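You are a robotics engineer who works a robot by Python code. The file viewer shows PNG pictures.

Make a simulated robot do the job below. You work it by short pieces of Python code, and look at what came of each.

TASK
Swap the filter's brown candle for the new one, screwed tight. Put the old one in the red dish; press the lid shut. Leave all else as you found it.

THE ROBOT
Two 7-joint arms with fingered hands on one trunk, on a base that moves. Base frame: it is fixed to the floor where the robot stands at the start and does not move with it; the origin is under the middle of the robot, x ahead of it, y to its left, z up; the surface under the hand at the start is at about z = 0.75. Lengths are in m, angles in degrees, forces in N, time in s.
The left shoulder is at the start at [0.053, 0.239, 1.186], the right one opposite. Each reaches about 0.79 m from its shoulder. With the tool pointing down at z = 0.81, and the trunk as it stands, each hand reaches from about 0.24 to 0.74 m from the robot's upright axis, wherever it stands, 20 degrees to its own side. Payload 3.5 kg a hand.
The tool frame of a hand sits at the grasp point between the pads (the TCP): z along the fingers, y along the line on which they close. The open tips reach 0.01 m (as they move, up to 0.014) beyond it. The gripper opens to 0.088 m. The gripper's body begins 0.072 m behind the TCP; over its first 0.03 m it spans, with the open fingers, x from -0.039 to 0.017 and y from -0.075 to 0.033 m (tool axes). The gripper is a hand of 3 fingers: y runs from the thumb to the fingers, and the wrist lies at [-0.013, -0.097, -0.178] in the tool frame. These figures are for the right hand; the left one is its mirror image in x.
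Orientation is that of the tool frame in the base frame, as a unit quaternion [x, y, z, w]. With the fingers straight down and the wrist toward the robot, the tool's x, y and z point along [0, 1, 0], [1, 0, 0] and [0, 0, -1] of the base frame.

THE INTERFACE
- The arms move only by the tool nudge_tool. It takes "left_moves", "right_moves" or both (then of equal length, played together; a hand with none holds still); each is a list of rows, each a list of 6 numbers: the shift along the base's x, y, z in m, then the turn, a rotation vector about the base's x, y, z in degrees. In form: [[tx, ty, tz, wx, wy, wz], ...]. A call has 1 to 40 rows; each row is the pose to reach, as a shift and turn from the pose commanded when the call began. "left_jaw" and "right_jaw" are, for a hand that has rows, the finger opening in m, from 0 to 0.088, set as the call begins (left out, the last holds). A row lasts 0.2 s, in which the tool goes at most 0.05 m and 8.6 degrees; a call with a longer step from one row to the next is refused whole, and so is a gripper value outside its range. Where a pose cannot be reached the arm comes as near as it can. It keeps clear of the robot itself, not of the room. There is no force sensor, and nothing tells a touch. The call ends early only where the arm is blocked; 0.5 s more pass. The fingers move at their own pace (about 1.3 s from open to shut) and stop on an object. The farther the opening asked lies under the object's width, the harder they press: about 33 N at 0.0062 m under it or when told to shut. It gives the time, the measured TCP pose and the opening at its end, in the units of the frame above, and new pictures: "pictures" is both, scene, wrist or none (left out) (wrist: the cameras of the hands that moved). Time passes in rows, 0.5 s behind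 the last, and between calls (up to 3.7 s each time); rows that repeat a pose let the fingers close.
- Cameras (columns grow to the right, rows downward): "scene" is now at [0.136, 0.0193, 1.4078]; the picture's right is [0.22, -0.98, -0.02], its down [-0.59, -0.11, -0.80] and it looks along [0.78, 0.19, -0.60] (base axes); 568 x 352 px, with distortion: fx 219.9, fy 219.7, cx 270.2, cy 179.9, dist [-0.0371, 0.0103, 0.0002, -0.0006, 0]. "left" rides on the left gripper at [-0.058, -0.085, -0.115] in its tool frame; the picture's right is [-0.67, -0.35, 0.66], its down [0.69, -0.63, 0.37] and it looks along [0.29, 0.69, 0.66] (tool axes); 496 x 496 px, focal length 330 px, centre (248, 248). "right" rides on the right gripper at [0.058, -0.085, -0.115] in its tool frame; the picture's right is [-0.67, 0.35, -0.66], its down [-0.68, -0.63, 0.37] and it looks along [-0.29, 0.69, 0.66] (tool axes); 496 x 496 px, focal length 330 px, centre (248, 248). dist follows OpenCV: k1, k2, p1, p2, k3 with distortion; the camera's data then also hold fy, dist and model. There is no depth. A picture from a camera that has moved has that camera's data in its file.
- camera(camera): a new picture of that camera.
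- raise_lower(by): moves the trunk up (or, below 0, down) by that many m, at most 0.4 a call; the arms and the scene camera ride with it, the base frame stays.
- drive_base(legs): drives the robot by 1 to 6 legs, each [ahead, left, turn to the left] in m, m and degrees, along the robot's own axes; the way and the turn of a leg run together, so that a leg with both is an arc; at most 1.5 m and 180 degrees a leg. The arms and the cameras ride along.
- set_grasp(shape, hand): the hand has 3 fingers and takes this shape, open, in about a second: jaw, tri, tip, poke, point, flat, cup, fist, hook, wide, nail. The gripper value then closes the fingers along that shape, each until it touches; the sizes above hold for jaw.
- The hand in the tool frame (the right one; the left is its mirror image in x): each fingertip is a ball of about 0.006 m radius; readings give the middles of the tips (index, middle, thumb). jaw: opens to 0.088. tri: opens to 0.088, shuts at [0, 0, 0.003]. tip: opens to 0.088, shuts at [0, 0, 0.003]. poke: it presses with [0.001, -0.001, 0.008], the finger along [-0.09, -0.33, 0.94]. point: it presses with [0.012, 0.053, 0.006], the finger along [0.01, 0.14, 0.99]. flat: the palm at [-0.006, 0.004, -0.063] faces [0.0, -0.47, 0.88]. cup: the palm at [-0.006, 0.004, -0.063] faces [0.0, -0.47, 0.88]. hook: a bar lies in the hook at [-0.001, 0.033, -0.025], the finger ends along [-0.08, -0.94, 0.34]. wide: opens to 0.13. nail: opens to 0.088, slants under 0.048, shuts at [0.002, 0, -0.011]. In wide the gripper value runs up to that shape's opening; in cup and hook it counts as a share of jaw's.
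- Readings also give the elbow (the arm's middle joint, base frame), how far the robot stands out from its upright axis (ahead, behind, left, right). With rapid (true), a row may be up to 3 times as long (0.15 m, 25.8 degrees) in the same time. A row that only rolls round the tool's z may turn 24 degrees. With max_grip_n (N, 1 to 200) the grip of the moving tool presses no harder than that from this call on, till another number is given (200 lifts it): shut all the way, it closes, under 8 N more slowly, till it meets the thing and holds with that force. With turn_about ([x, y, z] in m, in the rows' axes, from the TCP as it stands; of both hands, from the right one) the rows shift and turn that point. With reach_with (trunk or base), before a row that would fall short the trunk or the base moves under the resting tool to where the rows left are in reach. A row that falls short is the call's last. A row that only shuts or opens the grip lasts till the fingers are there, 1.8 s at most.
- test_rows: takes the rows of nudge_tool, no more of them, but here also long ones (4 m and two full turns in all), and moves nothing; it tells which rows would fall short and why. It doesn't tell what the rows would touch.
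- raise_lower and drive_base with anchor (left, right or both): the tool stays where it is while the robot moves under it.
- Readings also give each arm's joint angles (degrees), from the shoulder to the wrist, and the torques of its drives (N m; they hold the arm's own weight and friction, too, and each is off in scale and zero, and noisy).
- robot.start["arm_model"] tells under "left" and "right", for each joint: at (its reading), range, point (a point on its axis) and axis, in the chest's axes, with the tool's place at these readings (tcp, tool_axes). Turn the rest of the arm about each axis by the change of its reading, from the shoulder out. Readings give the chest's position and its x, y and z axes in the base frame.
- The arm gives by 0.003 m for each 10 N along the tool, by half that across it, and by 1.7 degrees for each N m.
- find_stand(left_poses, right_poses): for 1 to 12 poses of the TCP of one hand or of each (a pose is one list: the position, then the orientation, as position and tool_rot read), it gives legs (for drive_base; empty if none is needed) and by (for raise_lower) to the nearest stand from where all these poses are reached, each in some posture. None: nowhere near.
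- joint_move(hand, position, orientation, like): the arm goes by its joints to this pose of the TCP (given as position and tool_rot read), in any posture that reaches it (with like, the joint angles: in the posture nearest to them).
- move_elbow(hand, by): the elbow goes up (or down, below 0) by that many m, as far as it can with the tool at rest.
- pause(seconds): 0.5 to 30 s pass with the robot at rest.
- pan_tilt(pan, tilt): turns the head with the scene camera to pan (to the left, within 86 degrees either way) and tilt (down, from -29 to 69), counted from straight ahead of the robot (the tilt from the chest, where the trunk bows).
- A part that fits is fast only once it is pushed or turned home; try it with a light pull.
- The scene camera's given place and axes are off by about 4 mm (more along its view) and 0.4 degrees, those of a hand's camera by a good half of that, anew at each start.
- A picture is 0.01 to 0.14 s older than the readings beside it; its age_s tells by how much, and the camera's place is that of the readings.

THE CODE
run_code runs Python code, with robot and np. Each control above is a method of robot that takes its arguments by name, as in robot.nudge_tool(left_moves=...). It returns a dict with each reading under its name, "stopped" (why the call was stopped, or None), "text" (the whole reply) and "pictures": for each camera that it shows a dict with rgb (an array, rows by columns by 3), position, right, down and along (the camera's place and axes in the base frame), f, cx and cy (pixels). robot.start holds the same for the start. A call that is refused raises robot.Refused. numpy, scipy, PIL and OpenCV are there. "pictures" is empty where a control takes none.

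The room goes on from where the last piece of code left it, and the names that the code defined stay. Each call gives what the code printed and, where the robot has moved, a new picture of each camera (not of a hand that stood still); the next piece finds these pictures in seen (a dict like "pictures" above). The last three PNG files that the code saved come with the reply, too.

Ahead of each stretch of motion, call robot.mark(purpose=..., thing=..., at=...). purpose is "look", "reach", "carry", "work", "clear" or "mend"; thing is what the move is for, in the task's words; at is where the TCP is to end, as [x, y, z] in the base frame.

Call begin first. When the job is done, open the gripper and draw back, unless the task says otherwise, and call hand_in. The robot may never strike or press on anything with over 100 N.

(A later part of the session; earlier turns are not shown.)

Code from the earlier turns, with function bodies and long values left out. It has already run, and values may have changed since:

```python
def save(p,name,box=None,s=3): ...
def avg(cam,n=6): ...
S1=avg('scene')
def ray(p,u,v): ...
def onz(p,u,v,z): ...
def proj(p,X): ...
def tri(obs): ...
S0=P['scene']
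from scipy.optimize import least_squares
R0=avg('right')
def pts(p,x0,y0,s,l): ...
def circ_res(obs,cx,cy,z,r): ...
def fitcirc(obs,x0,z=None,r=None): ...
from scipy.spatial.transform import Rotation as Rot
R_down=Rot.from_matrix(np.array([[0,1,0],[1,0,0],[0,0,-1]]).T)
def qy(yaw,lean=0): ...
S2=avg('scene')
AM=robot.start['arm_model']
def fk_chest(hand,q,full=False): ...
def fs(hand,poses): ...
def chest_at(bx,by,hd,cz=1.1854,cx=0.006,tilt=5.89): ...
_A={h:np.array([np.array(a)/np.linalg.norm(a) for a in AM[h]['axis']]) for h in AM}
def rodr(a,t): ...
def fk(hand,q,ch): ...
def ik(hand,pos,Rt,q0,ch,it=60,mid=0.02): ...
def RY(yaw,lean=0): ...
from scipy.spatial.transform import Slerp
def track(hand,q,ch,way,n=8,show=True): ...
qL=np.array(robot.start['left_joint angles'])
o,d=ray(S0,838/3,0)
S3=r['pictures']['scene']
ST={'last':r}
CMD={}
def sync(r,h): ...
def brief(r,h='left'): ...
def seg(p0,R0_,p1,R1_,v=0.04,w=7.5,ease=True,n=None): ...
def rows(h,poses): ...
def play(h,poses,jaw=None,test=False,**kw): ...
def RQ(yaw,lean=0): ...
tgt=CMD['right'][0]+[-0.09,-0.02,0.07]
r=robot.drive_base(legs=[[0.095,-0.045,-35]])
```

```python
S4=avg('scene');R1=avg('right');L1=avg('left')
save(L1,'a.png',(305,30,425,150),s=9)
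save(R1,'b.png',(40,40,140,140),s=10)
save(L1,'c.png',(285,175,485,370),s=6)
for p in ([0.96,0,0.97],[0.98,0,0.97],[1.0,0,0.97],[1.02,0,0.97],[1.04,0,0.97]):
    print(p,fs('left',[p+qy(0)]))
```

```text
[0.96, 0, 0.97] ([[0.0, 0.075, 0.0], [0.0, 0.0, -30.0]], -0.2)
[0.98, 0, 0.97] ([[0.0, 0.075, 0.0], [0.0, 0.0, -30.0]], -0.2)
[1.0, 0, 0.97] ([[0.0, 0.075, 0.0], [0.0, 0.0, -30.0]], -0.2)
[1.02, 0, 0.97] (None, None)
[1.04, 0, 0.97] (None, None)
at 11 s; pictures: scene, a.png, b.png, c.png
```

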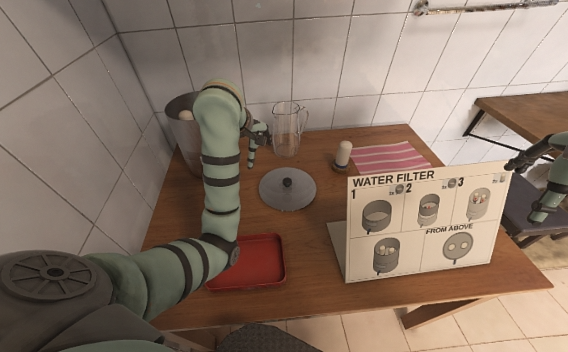

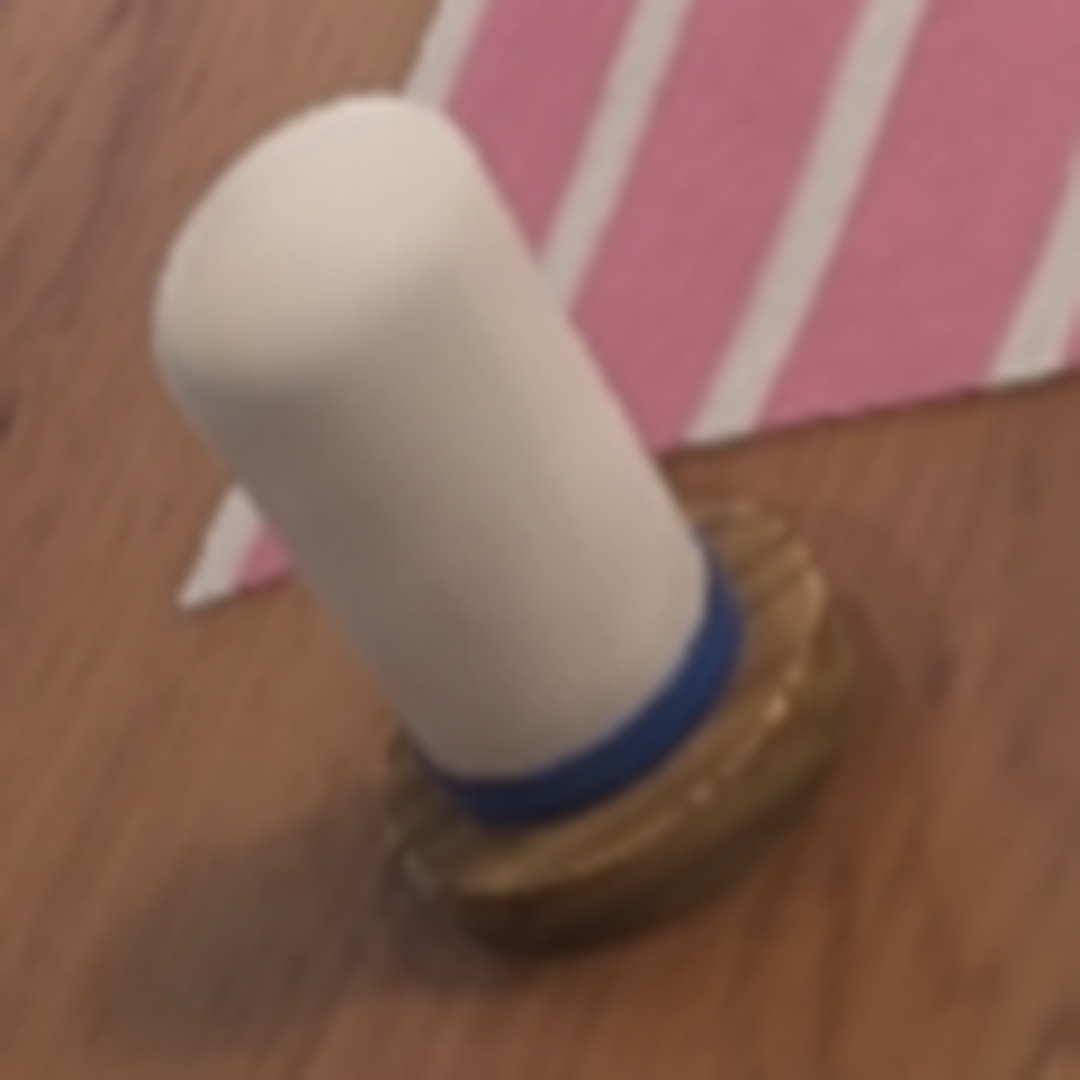

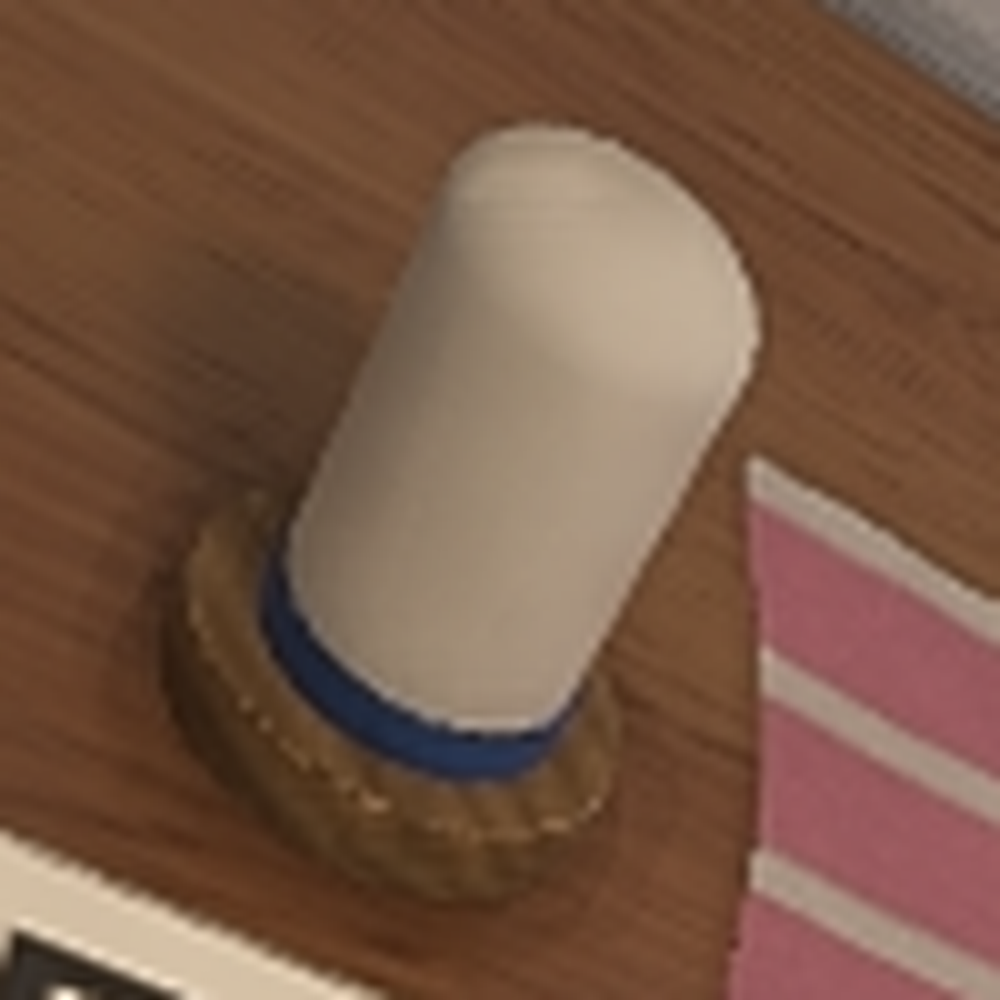

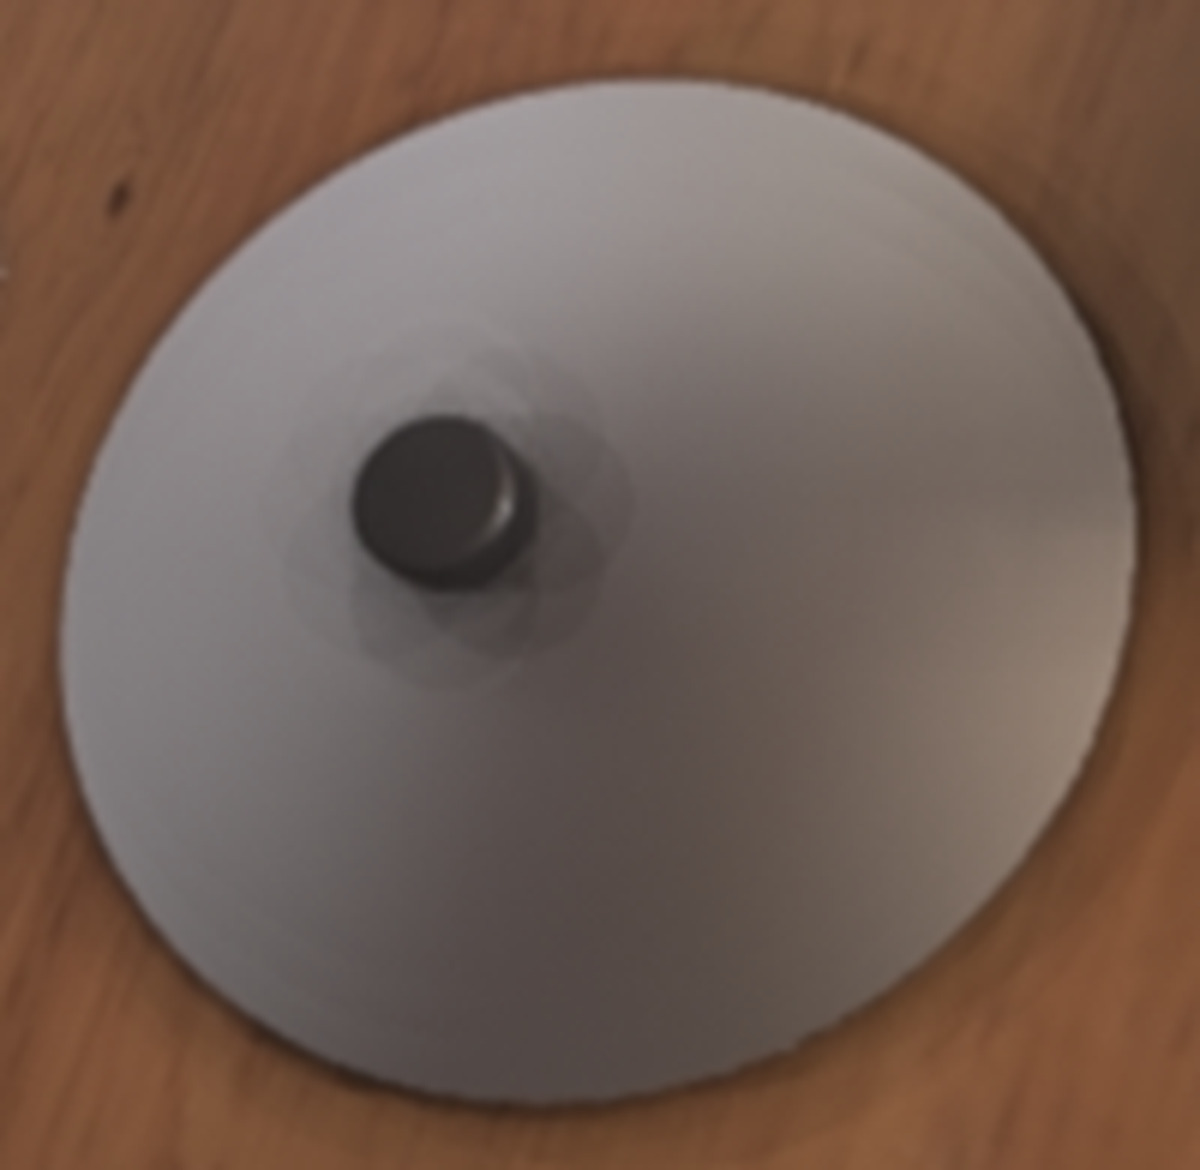

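```python
blue_top=pts(L1,305,30,9,[(440,770),(490,779),(560,765),(630,722),(690,645),(708,580)])+pts(R1,40,40,10,[(290,570),(310,625),(370,690),(440,725),(500,735),(550,722)])
print('blue top',fitcirc(blue_top,[.787,-.48,.78,.026]))
blue_bot=pts(L1,305,30,9,[(470,815),(520,828),(590,805),(670,752),(730,680),(745,630)])+pts(R1,40,40,10,[(260,610),(285,670),(350,735),(420,773),(480,785),(535,768)])
print('blue bot',fitcirc(blue_bot,[.787,-.48,.77,.026]))
hb=pts(L1,305,30,9,[(470,935),(550,958),(660,925),(770,840),(845,730),(858,670)])+pts(R1,40,40,10,[(160,640),(190,735),(280,830),(380,890),(470,905),(540,875)])
print('holder bottom',fitcirc(hb,[.787,-.48,.75,.04]))
print('cloth corner',tri([(L1,305+178/9,30+608/9),(R1,40+752/10,40+455/10)]))
print('knot',tri([(L1,285+120/6,175+198/6),(R0,247,267.5),(S0,260+796/6,110+614/6)]))
lidL=pts(L1,285,175,6,[(60,630),(100,440),(250,230),(450,110),(650,78),(850,120),(1030,250),(1137,520),(1080,780),(900,985),(700,1080),(540,1103),(350,1070),(170,945),(85,780)])
lidR=pts(R0,0,0,2,[(235,580),(260,497),(340,456),(420,485),(470,550),(478,610),(440,697),(370,725),(290,697),(248,640)])
print('lid',fitcirc(lidL+lidR,[.71,-.235,.76,.11]))
print('knob',tri([(L1,285+428/6,175+490/6),(R0,197.3,284.3)]))
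def sil_res(obs,cx,cy,ztop,r,fil):
    # distance of rays to a vertical cylinder with a rounded top
    out=[]
    for p,u,v in obs:
        o,d=ray(p,u,v); t=np.linspace(-0.15,0.15,1500)+np.dot(np.array([cx,cy,ztop-0.03])-o,d)
        X=o+t[:,None]*d; a=np.hypot(X[:,0]-cx,X[:,1]-cy)-(r-fil); b=X[:,2]-(ztop-fil)
        sd=np.minimum(np.maximum(a,b),0)+np.hypot(np.maximum(a,0),np.maximum(b,0))-fil
        out.append(sd.min()*1000)
    return np.array(out)
sil=pts(L1,305,30,9,[(400,715),(300,570),(200,425),(155,330),(185,220),(270,130),(370,95),(440,110),(500,195),(580,335),(670,490)])+pts(R1,40,40,10,[(300,510),(370,360),(440,195),(480,143),(545,125),(640,160),(720,235),(760,330),(720,430),(650,565),(595,670)])
s=least_squares(lambda x:sil_res(sil,*x),[.787,-.48,.88,.026,.012],x_scale=0.01,diff_step=1e-3); print(np.round(s.x,4),np.round(s.fun,1))
```

```text
blue top (array([ 0.7931, -0.477 ,  0.7748,  0.0245]), array([ 0.3, -0.6, -0.4, -0.4, -0.8, -0.5,  0.3,  0.7,  0.9,  0.7,  0.4,
       -0. ]))
blue bot (array([ 0.7921, -0.4771,  0.7656,  0.0264]), array([-0.1,  0. , -0.8, -1. , -0.7, -0.9,  0.6,  0.8,  0.9,  1. ,  0.9,
       -0.2]))
holder bottom (array([ 0.7931, -0.477 ,  0.7444,  0.0367]), array([-0.1, -0. , -0.6, -1.2, -0.9, -0.3,  0.6,  0.5,  0.6,  1.3,  1.1,
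       -0.5]))
cloth corner (array([ 0.90738417, -0.53734935,  0.74426348]), [array([0.7, 0.5]), array([ 0.4, -0.6])])
knot (array([ 0.83819702, -0.30715366,  0.77462947]), [array([ 1.5, -2.5]), array([ 0.2, -1. ]), array([-0.9,  0. ])])
lid (array([ 0.7165, -0.2327,  0.7712,  0.1052]), array([ 0.7,  0.9,  0.8,  0.4, -0.8, -1.9, -2. , -0.6,  0.8,  0.9,  0.7,
        1. ,  1.4,  1.3,  0. , -2.3, -4.4, -3.1, -0.8,  1.7,  0.8,  0.9,
        1.7,  2.1,  0.1]))
knob (array([ 0.73053164, -0.2407625 ,  0.78142867]), [array([ 0.8, -1.6]), array([-0.9, -1.1])])
[ 0.7923 -0.4765  0.8748  0.0246  0.0189] [ 0.5  0.2 -0.1  1.8  1.8  1.5  1.2  1.  -0.5 -0.5 -0.3  0.3 -0.2  0.1
 -0.3 -1.  -2.7 -2.5 -0.4 -0.4  0.2  0.5]
at 11 s; pictures: none, as the robot has not moved
```

```python
tgt=[0.87,-0.005,1.10]
ps=seg(*CMD['left'],tgt,RQ(-5))
t=play('left',ps,test=True); print(t)
if t.startswith('every'):
    robot.mark(purpose="reach", thing="the filter's brown candle", at=tgt)
    r=play('left',ps,jaw=0.072); brief(r)
    L2=avg('left'); S5=avg('scene'); save(L2,'a.png',s=2.5)
```

```text
every row is in reach
t 14.4 stopped None pos [0.8709, -0.006, 1.1007] ypr [-4.9 -0.1  0.1] open 0.0713 
  q [62.1, 43.0, 15.9, 65.4, 51.5, -118.0, 50.5] elbow [0.5505, 0.0859, 1.1106] 
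  tq [10.34, 5.03, 1.03, 6.13, -0.12, -0.03, -0.09] base [0.0737, -0.0672, -34.9] chest [0.0796, -0.0712, 1.1856]
at 14 s; pictures: scene, left, a.png
```

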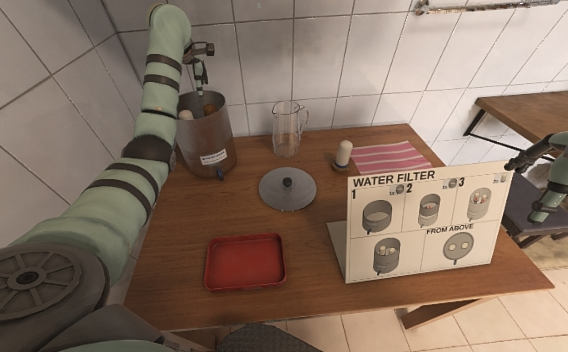

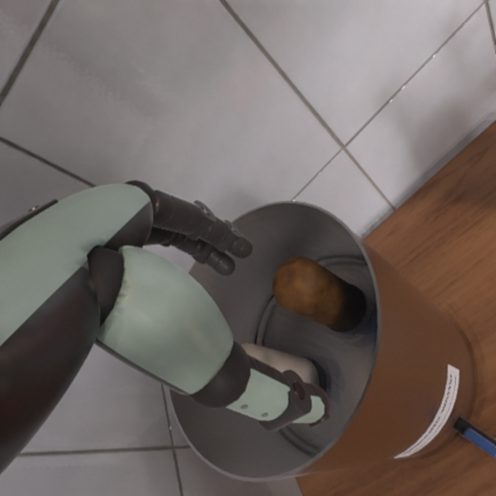

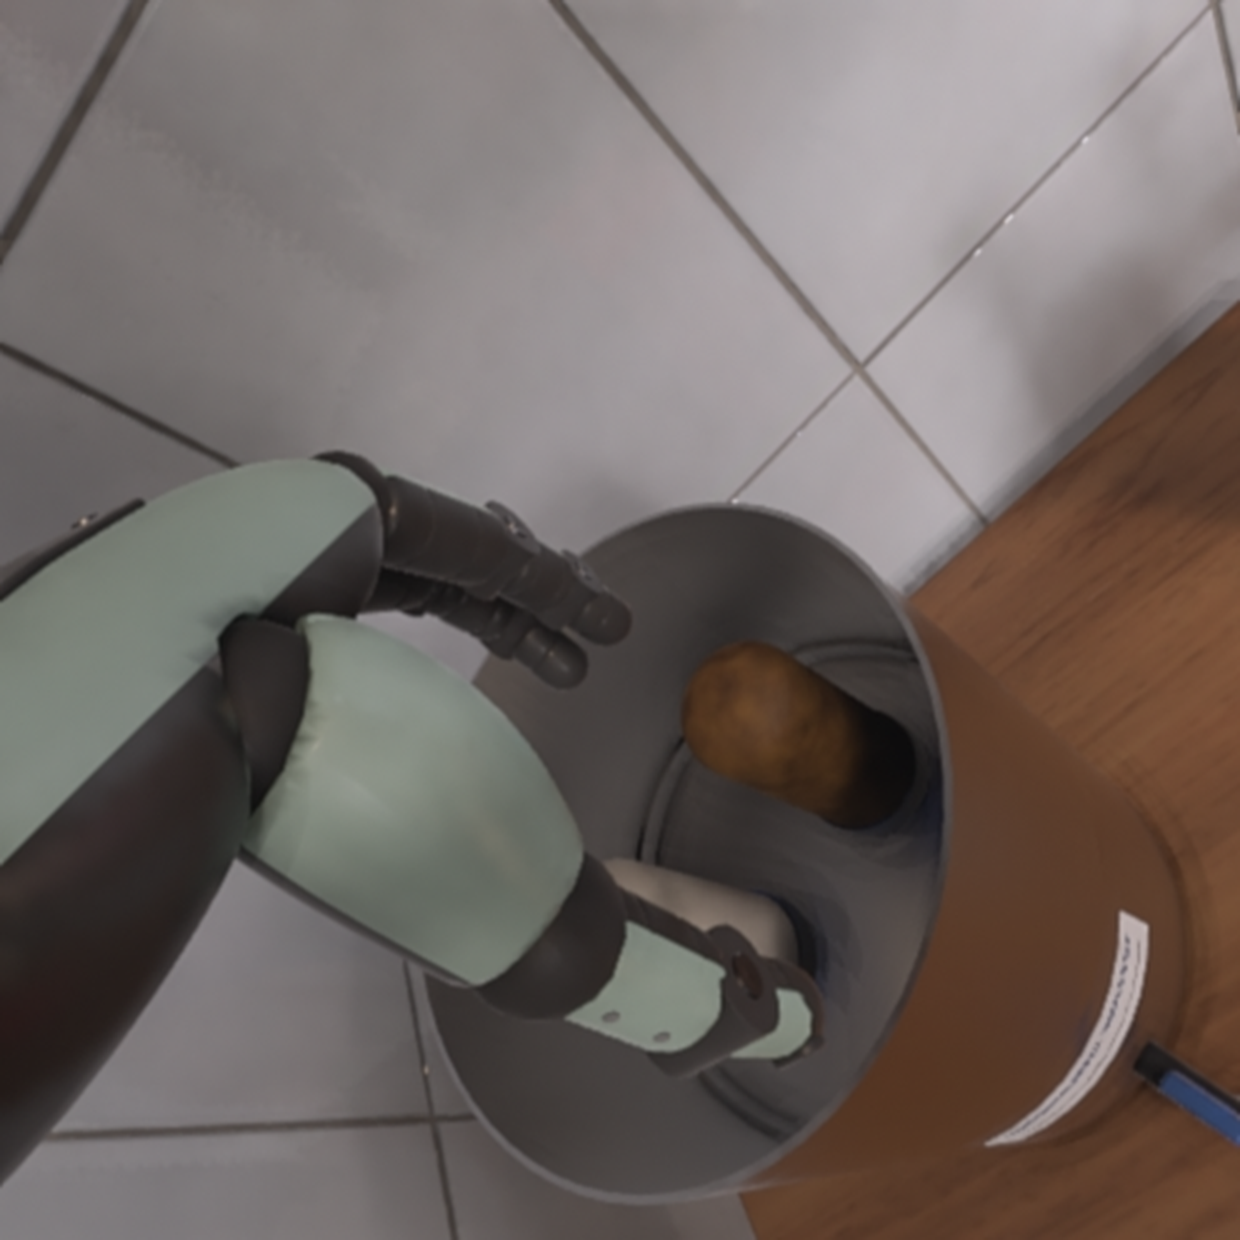

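```python
robot.mark(purpose="reach", thing="the filter's brown candle", at=[0.87,-0.005,1.10])
r=robot.drive_base(legs=[[0.023,0.036,-31]],anchor='left')
brief(r); print(r['right_position'],r['stands out'],r['text'][-200:])
sync(r,'left');sync(r,'right')
r=robot.pan_tilt(pan=55,tilt=42)
S6=avg('scene');L3=avg('left')
save(S6,'a.png',s=3)
def gsave(p,name,box,s,g=0.6):
    q=dict(p); q['rgb']=(255*(p['rgb']/255.)**g).astype(np.uint8); save(q,name,box,s)
gsave(L3,'b.png',(160,190,400,490),4.5,0.7)
```

```text
t 18.3 stopped stopped in leg 1: the robot was blocked (the scanner: something stands in the base's way); the commanded pose is now the measured one pos [0.8705, -0.0059, 1.1009] ypr [-4.8  0.   0. ] open 0.0713 
  q [52.0, 46.6, 27.7, 77.1, 56.3, -129.3, 54.9] elbow [0.5719, 0.0711, 1.0827] 
  tq [9.02, 6.36, 0.67, 5.36, -0.15, 0.02, -0.1] base [0.0865, -0.0658, -42.4] chest [0.0897, -0.0675, 1.1845]
[0.2792, -0.4986, 1.1443] [0.583, 0.263, 0.628, 0.529] , -0.0006], [0.076, -0.0691, 0.9947]]
head pan, tilt: [25.1, 42.0]
stopped in leg 1: the robot was blocked (the scanner: something stands in the base's way); the commanded pose is now the measured one
at 20 s; pictures: scene, right, a.png, b.png
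```

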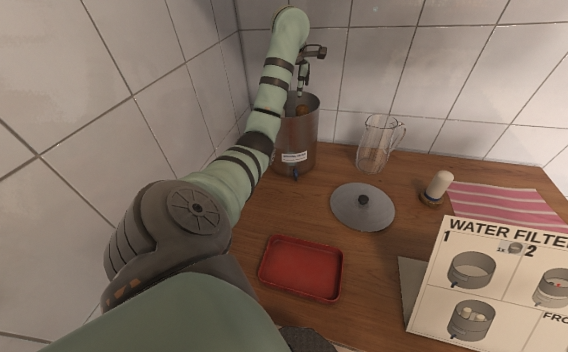

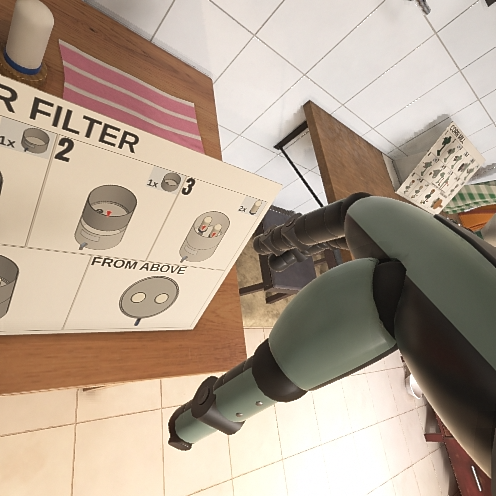

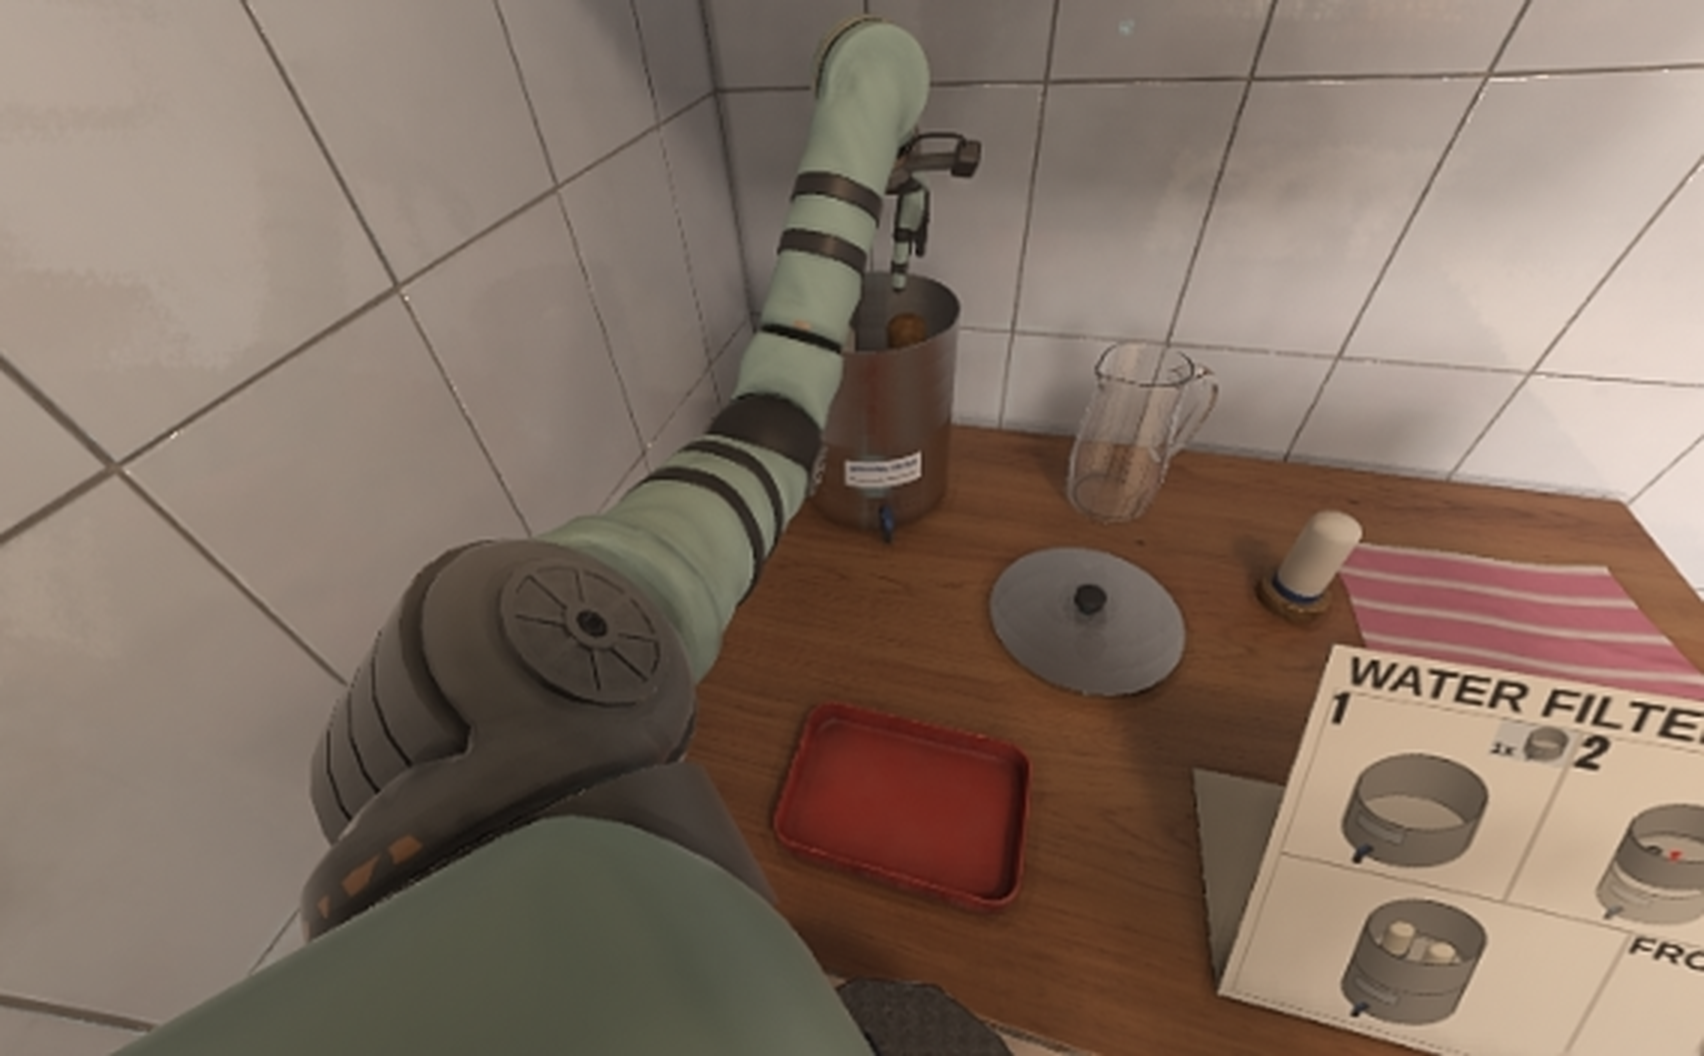

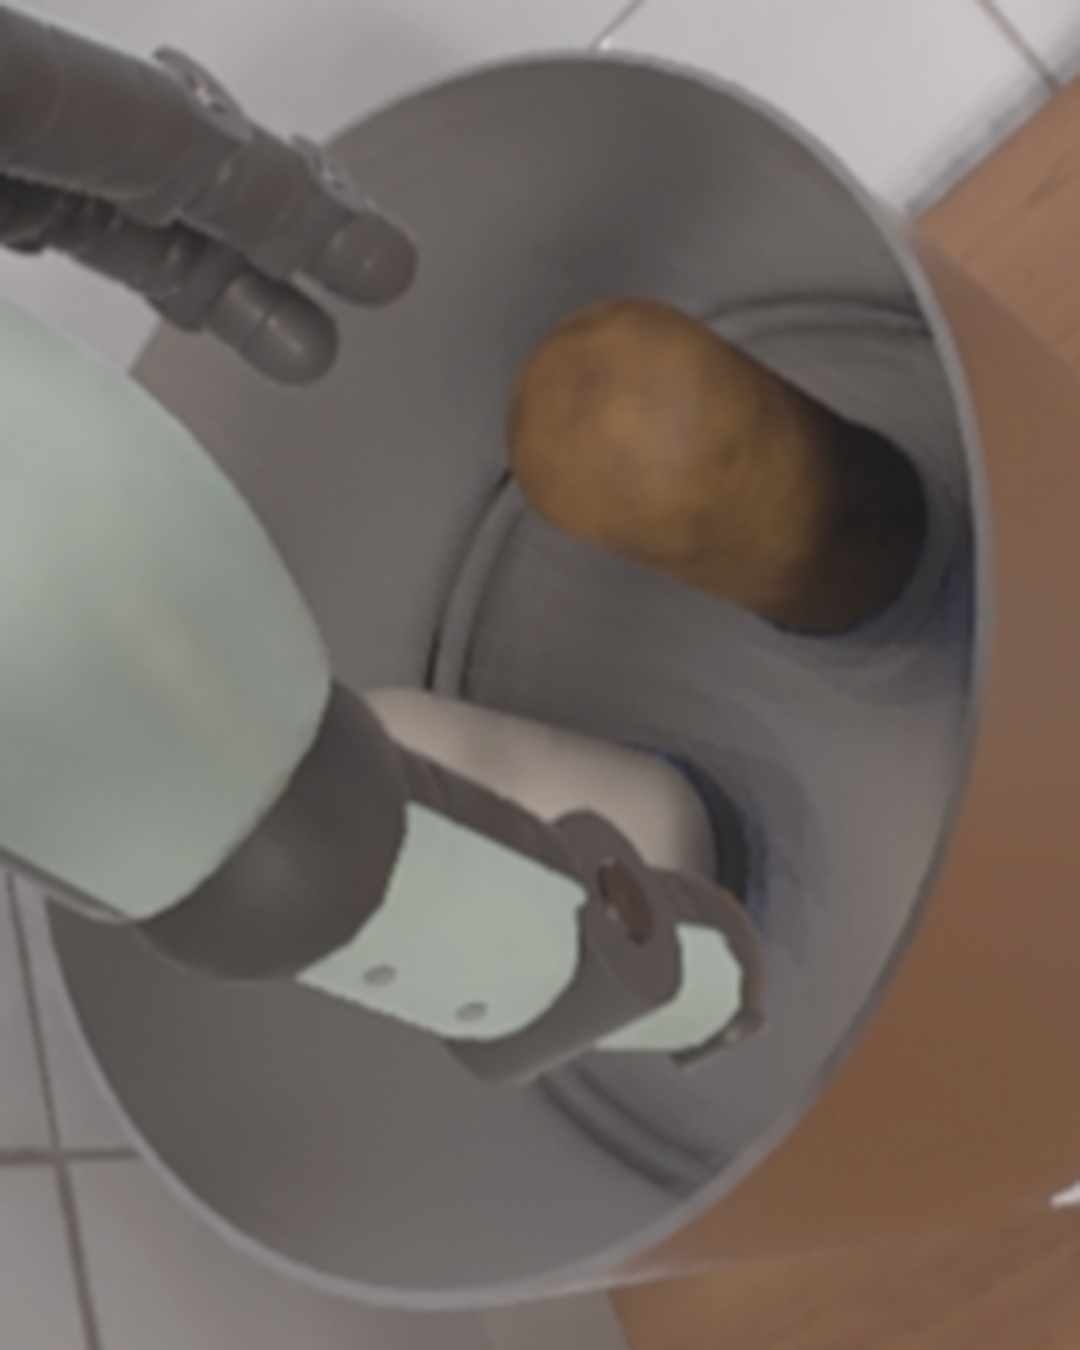

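```python
def stand_world(legs,base):
    x,y,h=base
    for a,l,t in legs or []:
        m=np.radians(h+t/2); k=np.sinc(np.radians(t)/2/np.pi)
        x+=k*(a*np.cos(m)-l*np.sin(m)); y+=k*(a*np.sin(m)+l*np.cos(m)); h+=t
    return np.round([x,y,h],3)
base=r['robot x, y, heading']
found={}
for x in (0.9,0.94,0.97,1.0,1.03):
  for y in (0.15,0,-0.15,-0.3):
    for z in (0.97,1.12):
        l,b=fs('left',[[x,y,z]+qy(0)])
        if l is not None: found.setdefault(tuple(stand_world(l,base)),[]).append((x,y,z,b))
for k,v in found.items(): print(np.array(k),v)
```

```text
[  0.086  -0.066 -42.4  ] [(0.9, 0.15, 0.97, -0.1), (0.94, 0.15, 0.97, -0.1)]
[ 8.20e-02  4.00e-02 -7.24e+01] [(0.9, 0.15, 1.12, 0.1), (0.9, 0, 1.12, 0.0), (0.94, 0.15, 1.12, 0.1), (0.94, 0, 1.12, 0.0), (0.97, 0.15, 0.97, 0.0), (0.97, 0.15, 1.12, 0.1), (0.97, 0, 1.12, 0.0)]
[  0.086  -0.066 -57.4  ] [(0.9, 0, 0.97, -0.1), (0.94, 0, 0.97, -0.1), (0.97, 0, 0.97, -0.1)]
[ 8.60e-02 -6.60e-02 -7.24e+01] [(0.9, -0.15, 0.97, -0.1)]
[ 8.600e-02 -6.600e-02 -1.024e+02] [(0.9, -0.15, 1.12, 0.1)]
[  0.091  -0.172 -72.4  ] [(0.9, -0.3, 0.97, -0.1)]
[ 9.100e-02 -1.720e-01 -1.024e+02] [(0.9, -0.3, 1.12, 0.1), (0.94, -0.3, 1.12, 0.1), (0.97, -0.3, 1.12, 0.1)]
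[  0.091  -0.172 -57.4  ] [(0.94, -0.15, 0.97, -0.1), (0.94, -0.15, 1.12, -0.1), (0.97, -0.15, 0.97, -0.1)]
[  0.096  -0.278 -72.4  ] [(0.94, -0.3, 0.97, -0.1), (0.97, -0.3, 0.97, -0.1), (1.0, -0.3, 0.97, -0.1)]
[ 1.370e-01 -1.100e-02 -1.024e+02] [(1.0, -0.15, 0.97, -0.1)]
at 20 s; pictures: scene
```

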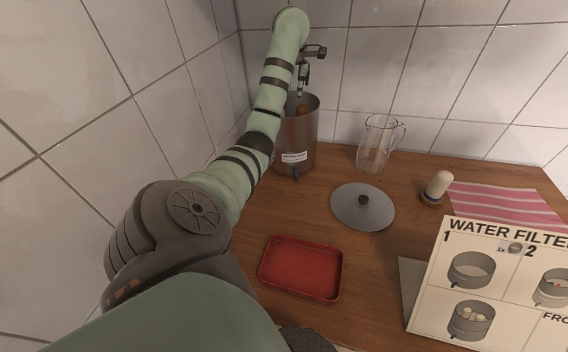

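```python
robot.mark(purpose="reach", thing="the filter's brown candle", at=[0.87,-0.005,1.10])
r=robot.drive_base(legs=[[-0.003,-0.002,-32],[0,0.03,0]],anchor='left')
brief(r); print(r['right_position'],r['stands out'])
sync(r,'left');sync(r,'right')
```

```text
t 23.6 stopped stopped in leg 1: the robot was blocked; the commanded pose is now the measured one pos [0.8679, -0.0106, 1.103] ypr [-5.1 -0.1 -0.1] open 0.0713 
  q [46.2, 49.3, 36.2, 81.2, 58.3, -133.8, 55.3] elbow [0.5804, 0.0543, 1.0727] 
  tq [8.07, 6.7, 0.07, 4.93, -0.06, -0.03, -0.13] base [0.0845, -0.0685, -48.4] chest [0.0858, -0.0696, 1.1853]
[0.2335, -0.5169, 1.1435] [0.524, 0.261, 0.677, 0.532]
at 24 s; pictures: scene, right, left
```

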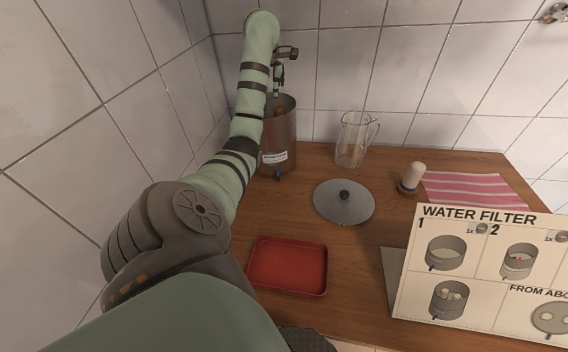

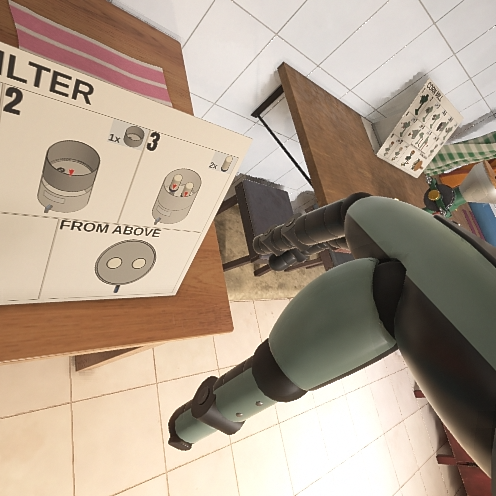

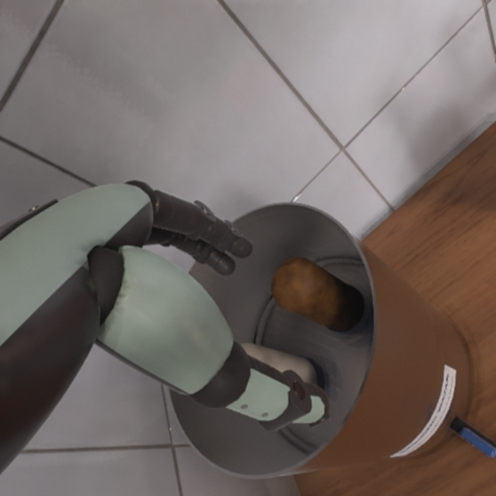

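```python
print(r['text'][-300:])
robot.mark(purpose="look", thing="what blocks the base", at=[0.868,-0.011,1.103])
r=robot.pan_tilt(pan=20,tilt=69)
S7=avg('scene'); gsave(S7,'a.png',None,3,0.7)
print(S7['position'])
def to_robot(p,base):
    x,y,h=base; Rb=Rot.from_euler('z',-h,degrees=True).as_matrix(); q=dict(p)
    q['position']=Rb@(p['position']-[x,y,0])
    for k in('right','down','along'): q[k]=Rb@p[k]
    return q
gsave(S6,'b.png',(250,300,370,352),10,0.7)
```

```text
685, -48.4]
stands out: [0.524, 0.261, 0.677, 0.532]
chest position: [0.0858, -0.0696, 1.1853]
chest axes: [[0.6621, -0.7424, -0.1019], [0.7464, 0.6655, 0.0014], [0.0668, -0.077, 0.9948]]
head pan, tilt: [55.0, 42.0]
stopped in leg 1: the robot was blocked; the commanded pose is now the measured one
[ 0.1608 -0.123   1.3613]
at 25 s; pictures: scene, right, left, a.png, b.png
```

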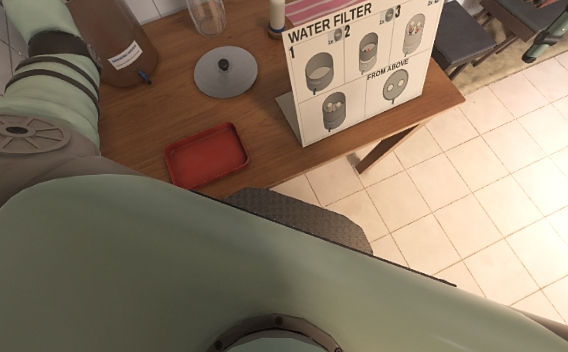

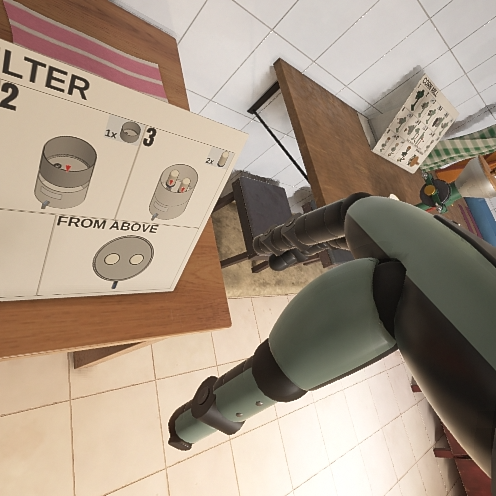

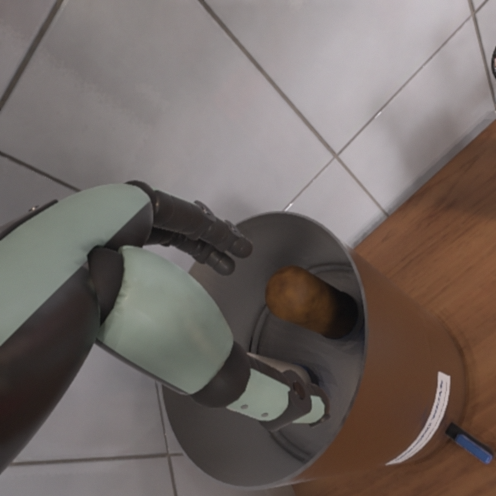

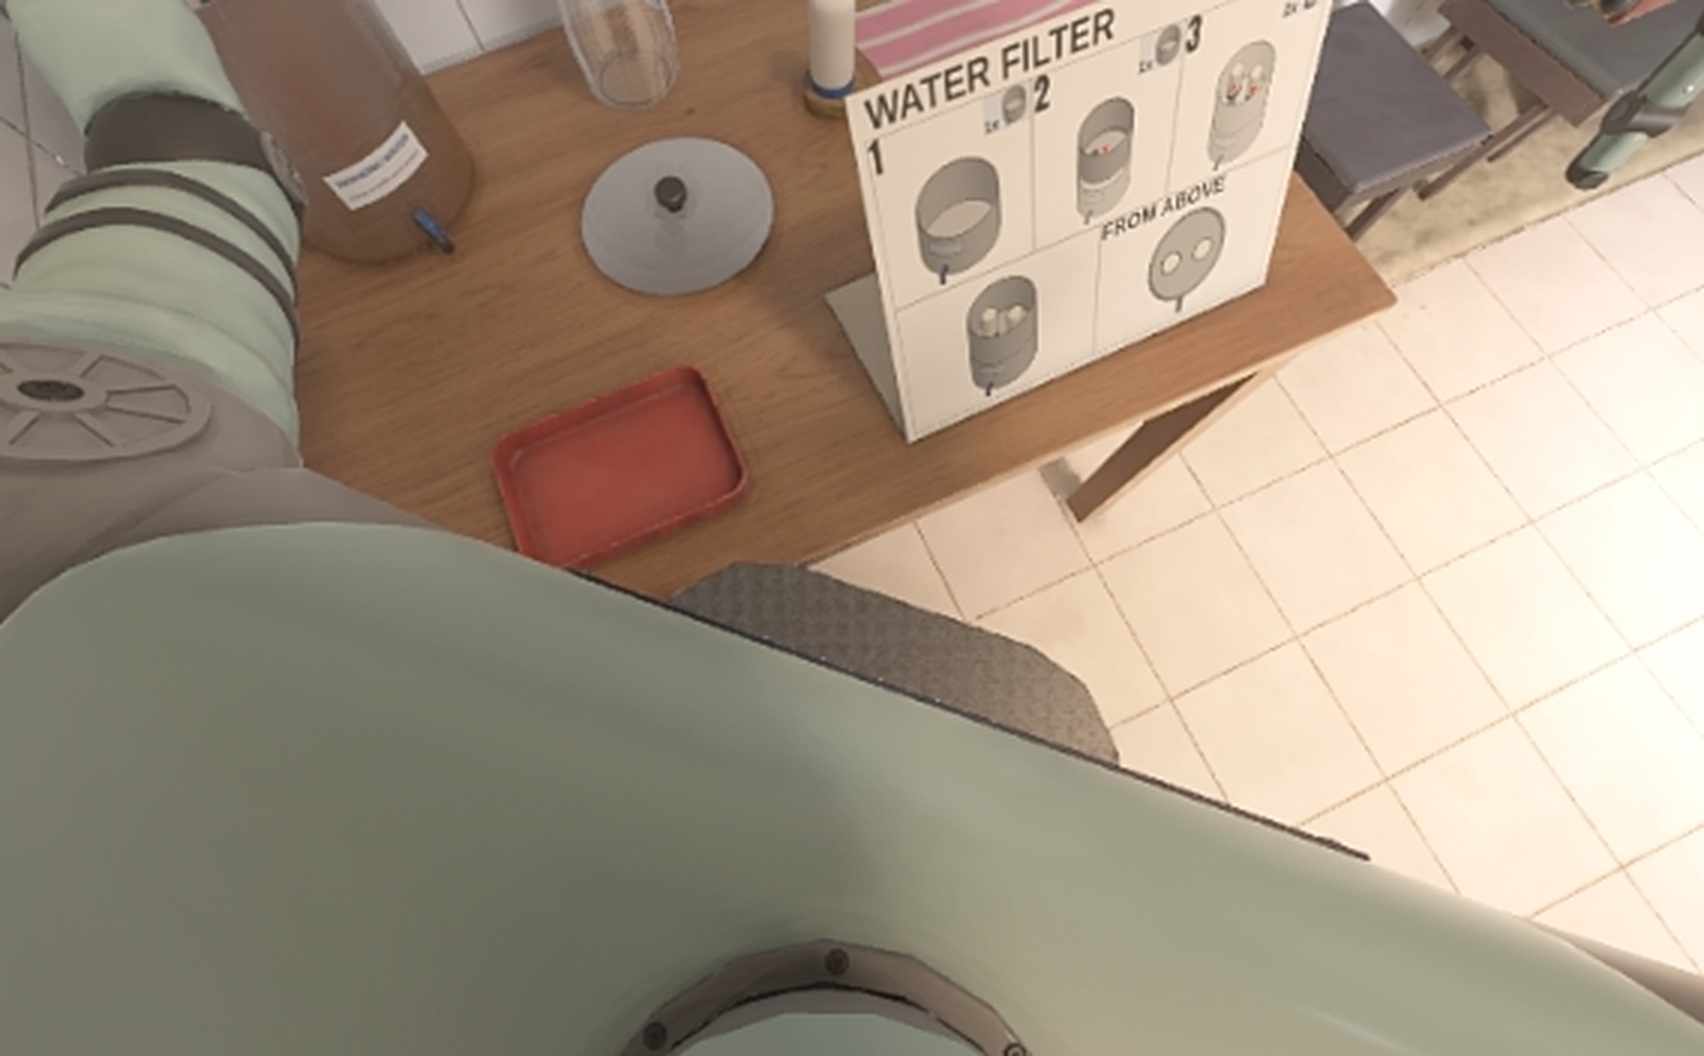

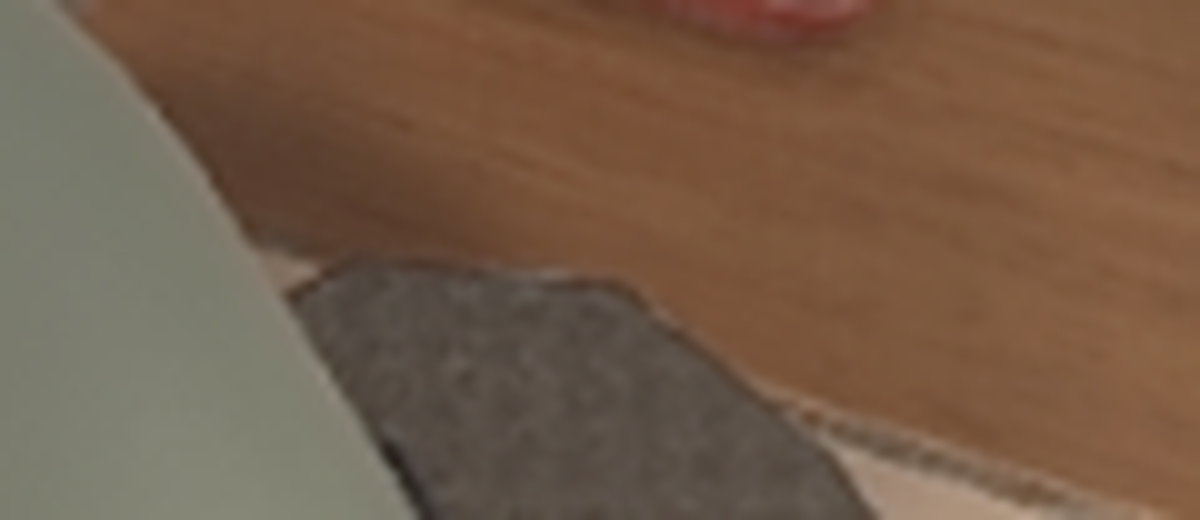

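```python
brief(r); print(r['right_position'],r['stands out'],r['chest axes'])
b7=r['robot x, y, heading']; b0=[-0.0025,-0.0002,-0.2]; b6=[0.0865,-0.0658,-42.4]
S1r=to_robot(S1,b0);S2r=to_robot(S2,b0);S6r=to_robot(S6,b6);S7r=to_robot(S7,b7)
print('front-left', tri([(S2r,735/3,573/3),(S7r,790/3,566/3),(S6r,250+83,300+45)]))
print('corner-left', tri([(S2r,690/3,580/3),(S7r,737/3,562/3),(S6r,250+63,300+28.5)]))
print('front-right', tri([(S2r,985/3,614/3),(S1r,750/3,885/3),(S7r,1030/3,646/3)]))
print('corner-right', tri([(S2r,1042/3,641/3),(S1r,812/3,860/3),(S7r,1080/3,680/3)]))
for u,v in [(840,550),(1100,440),(1395,298)]: print(onz(S7,u/3,v/3,.745))
```

```text
t 25.0 stopped None pos [0.8696, -0.0143, 1.1028] ypr [-5.7 -0.3 -0.2] open 0.0713 
  q [46.3, 49.3, 36.0, 81.0, 58.2, -133.5, 55.2] elbow [0.5815, 0.0538, 1.0716] 
  tq [7.9, 7.04, 0.38, 5.19, -0.12, 0.01, -0.1] base [0.0846, -0.0683, -48.8] chest [0.0869, -0.0676, 1.1848]
[0.2302, -0.5167, 1.1443] [0.524, 0.261, 0.678, 0.53] [[0.6562, -0.7479, -0.1002], [0.7516, 0.6596, 0.0], [0.0661, -0.0754, 0.995]]
front-left (array([0.17173434, 0.07523292, 0.98469523]), [array([-0.4,  1.4]), array([ 0.9, -1.9]), array([-0.7,  0.4])])
corner-left (array([0.17066207, 0.11312088, 0.94079707]), [array([-1.4,  1.1]), array([ 1.8, -0.9]), array([-0.3, -0.1])])
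front-right (array([ 0.17810617, -0.07712824,  0.95323827]), [array([-0.7,  1.8]), array([-0.6, -0.7]), array([ 0.9, -0.9])])
corner-right (array([ 0.17172903, -0.11895528,  0.93146902]), [array([-1.3,  1.4]), array([-0.5, -0.7]), array([ 1.4, -0.4])])
[ 0.30046521 -0.20847924  0.745     ]
[ 0.27147947 -0.49319158  0.745     ]
[ 0.25056766 -0.86961538  0.745     ]
at 25 s; pictures: none, as the robot has not moved
```

```python
robot.mark(purpose="mend", thing="stand for the filter's brown candle", at=[0.87,-0.014,1.10])
t0=r['clock']
r=robot.drive_base(legs=[[-0.007,-0.02,0],[0,0,-28]],anchor='left')
brief(r); print(r['right_position'],r['stands out'],t0)
sync(r,'left');sync(r,'right')
```

```text
t 30.2 stopped None pos [0.87, -0.0143, 1.1024] ypr [-5.9  0.1 -0.1] open 0.0713 
  q [14.2, 62.0, 87.0, 82.1, 57.7, -139.2, 40.7] elbow [0.5912, -0.0346, 1.0691] 
  tq [1.02, 10.42, -1.39, 4.96, -0.06, 0.09, -0.12] base [0.0671, -0.0765, -76.7] chest [0.0678, -0.0772, 1.1846]
[-0.0155, -0.5406, 1.1444] [0.499, 0.262, 0.861, 0.528] 25.0
at 30 s; pictures: scene, right
```

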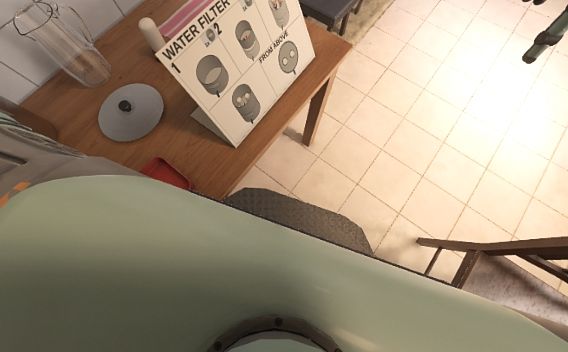

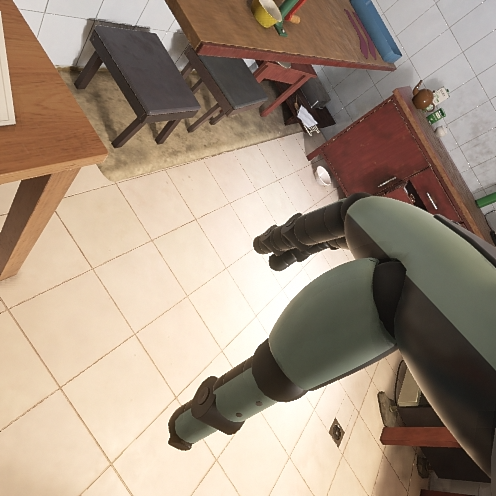

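```python
robot.mark(purpose="reach", thing="the filter's brown candle", at=[0.87,-0.014,1.10])
r=robot.drive_base(legs=[[0,0.035,0]],anchor='left')
brief(r)
sync(r,'left');sync(r,'right')
r=robot.pan_tilt(pan=66,tilt=38)
brief(r)
S8=avg('scene');L4=avg('left')
save(S8,'a.png',s=3)
gsave(L4,'b.png',(150,190,400,496),4.5,0.7)
```

```text
t 31.7 stopped None pos [0.8709, -0.0136, 1.1028] ypr [-5.9 -0.  -0.2] open 0.0713 
  q [22.1, 57.5, 88.1, 92.9, 60.5, -153.7, 45.7] elbow [0.6159, -0.0639, 1.0526] 
  tq [1.67, 9.51, -2.59, 4.08, -0.08, 0.07, -0.14] base [0.1023, -0.0657, -76.5] chest [0.1013, -0.0689, 1.186]
t 33.3 stopped None pos [0.8727, -0.0139, 1.1029] ypr [-5.9  0.1 -0.1] open 0.0713 
  q [22.0, 57.5, 88.1, 92.8, 60.5, -153.6, 45.6] elbow [0.6172, -0.0621, 1.0553] 
  tq [1.64, 9.35, -2.28, 4.19, -0.04, 0.03, -0.12] base [0.1022, -0.0657, -76.5] chest [0.1017, -0.0688, 1.1858]
at 33 s; pictures: scene, right, a.png, b.png
```

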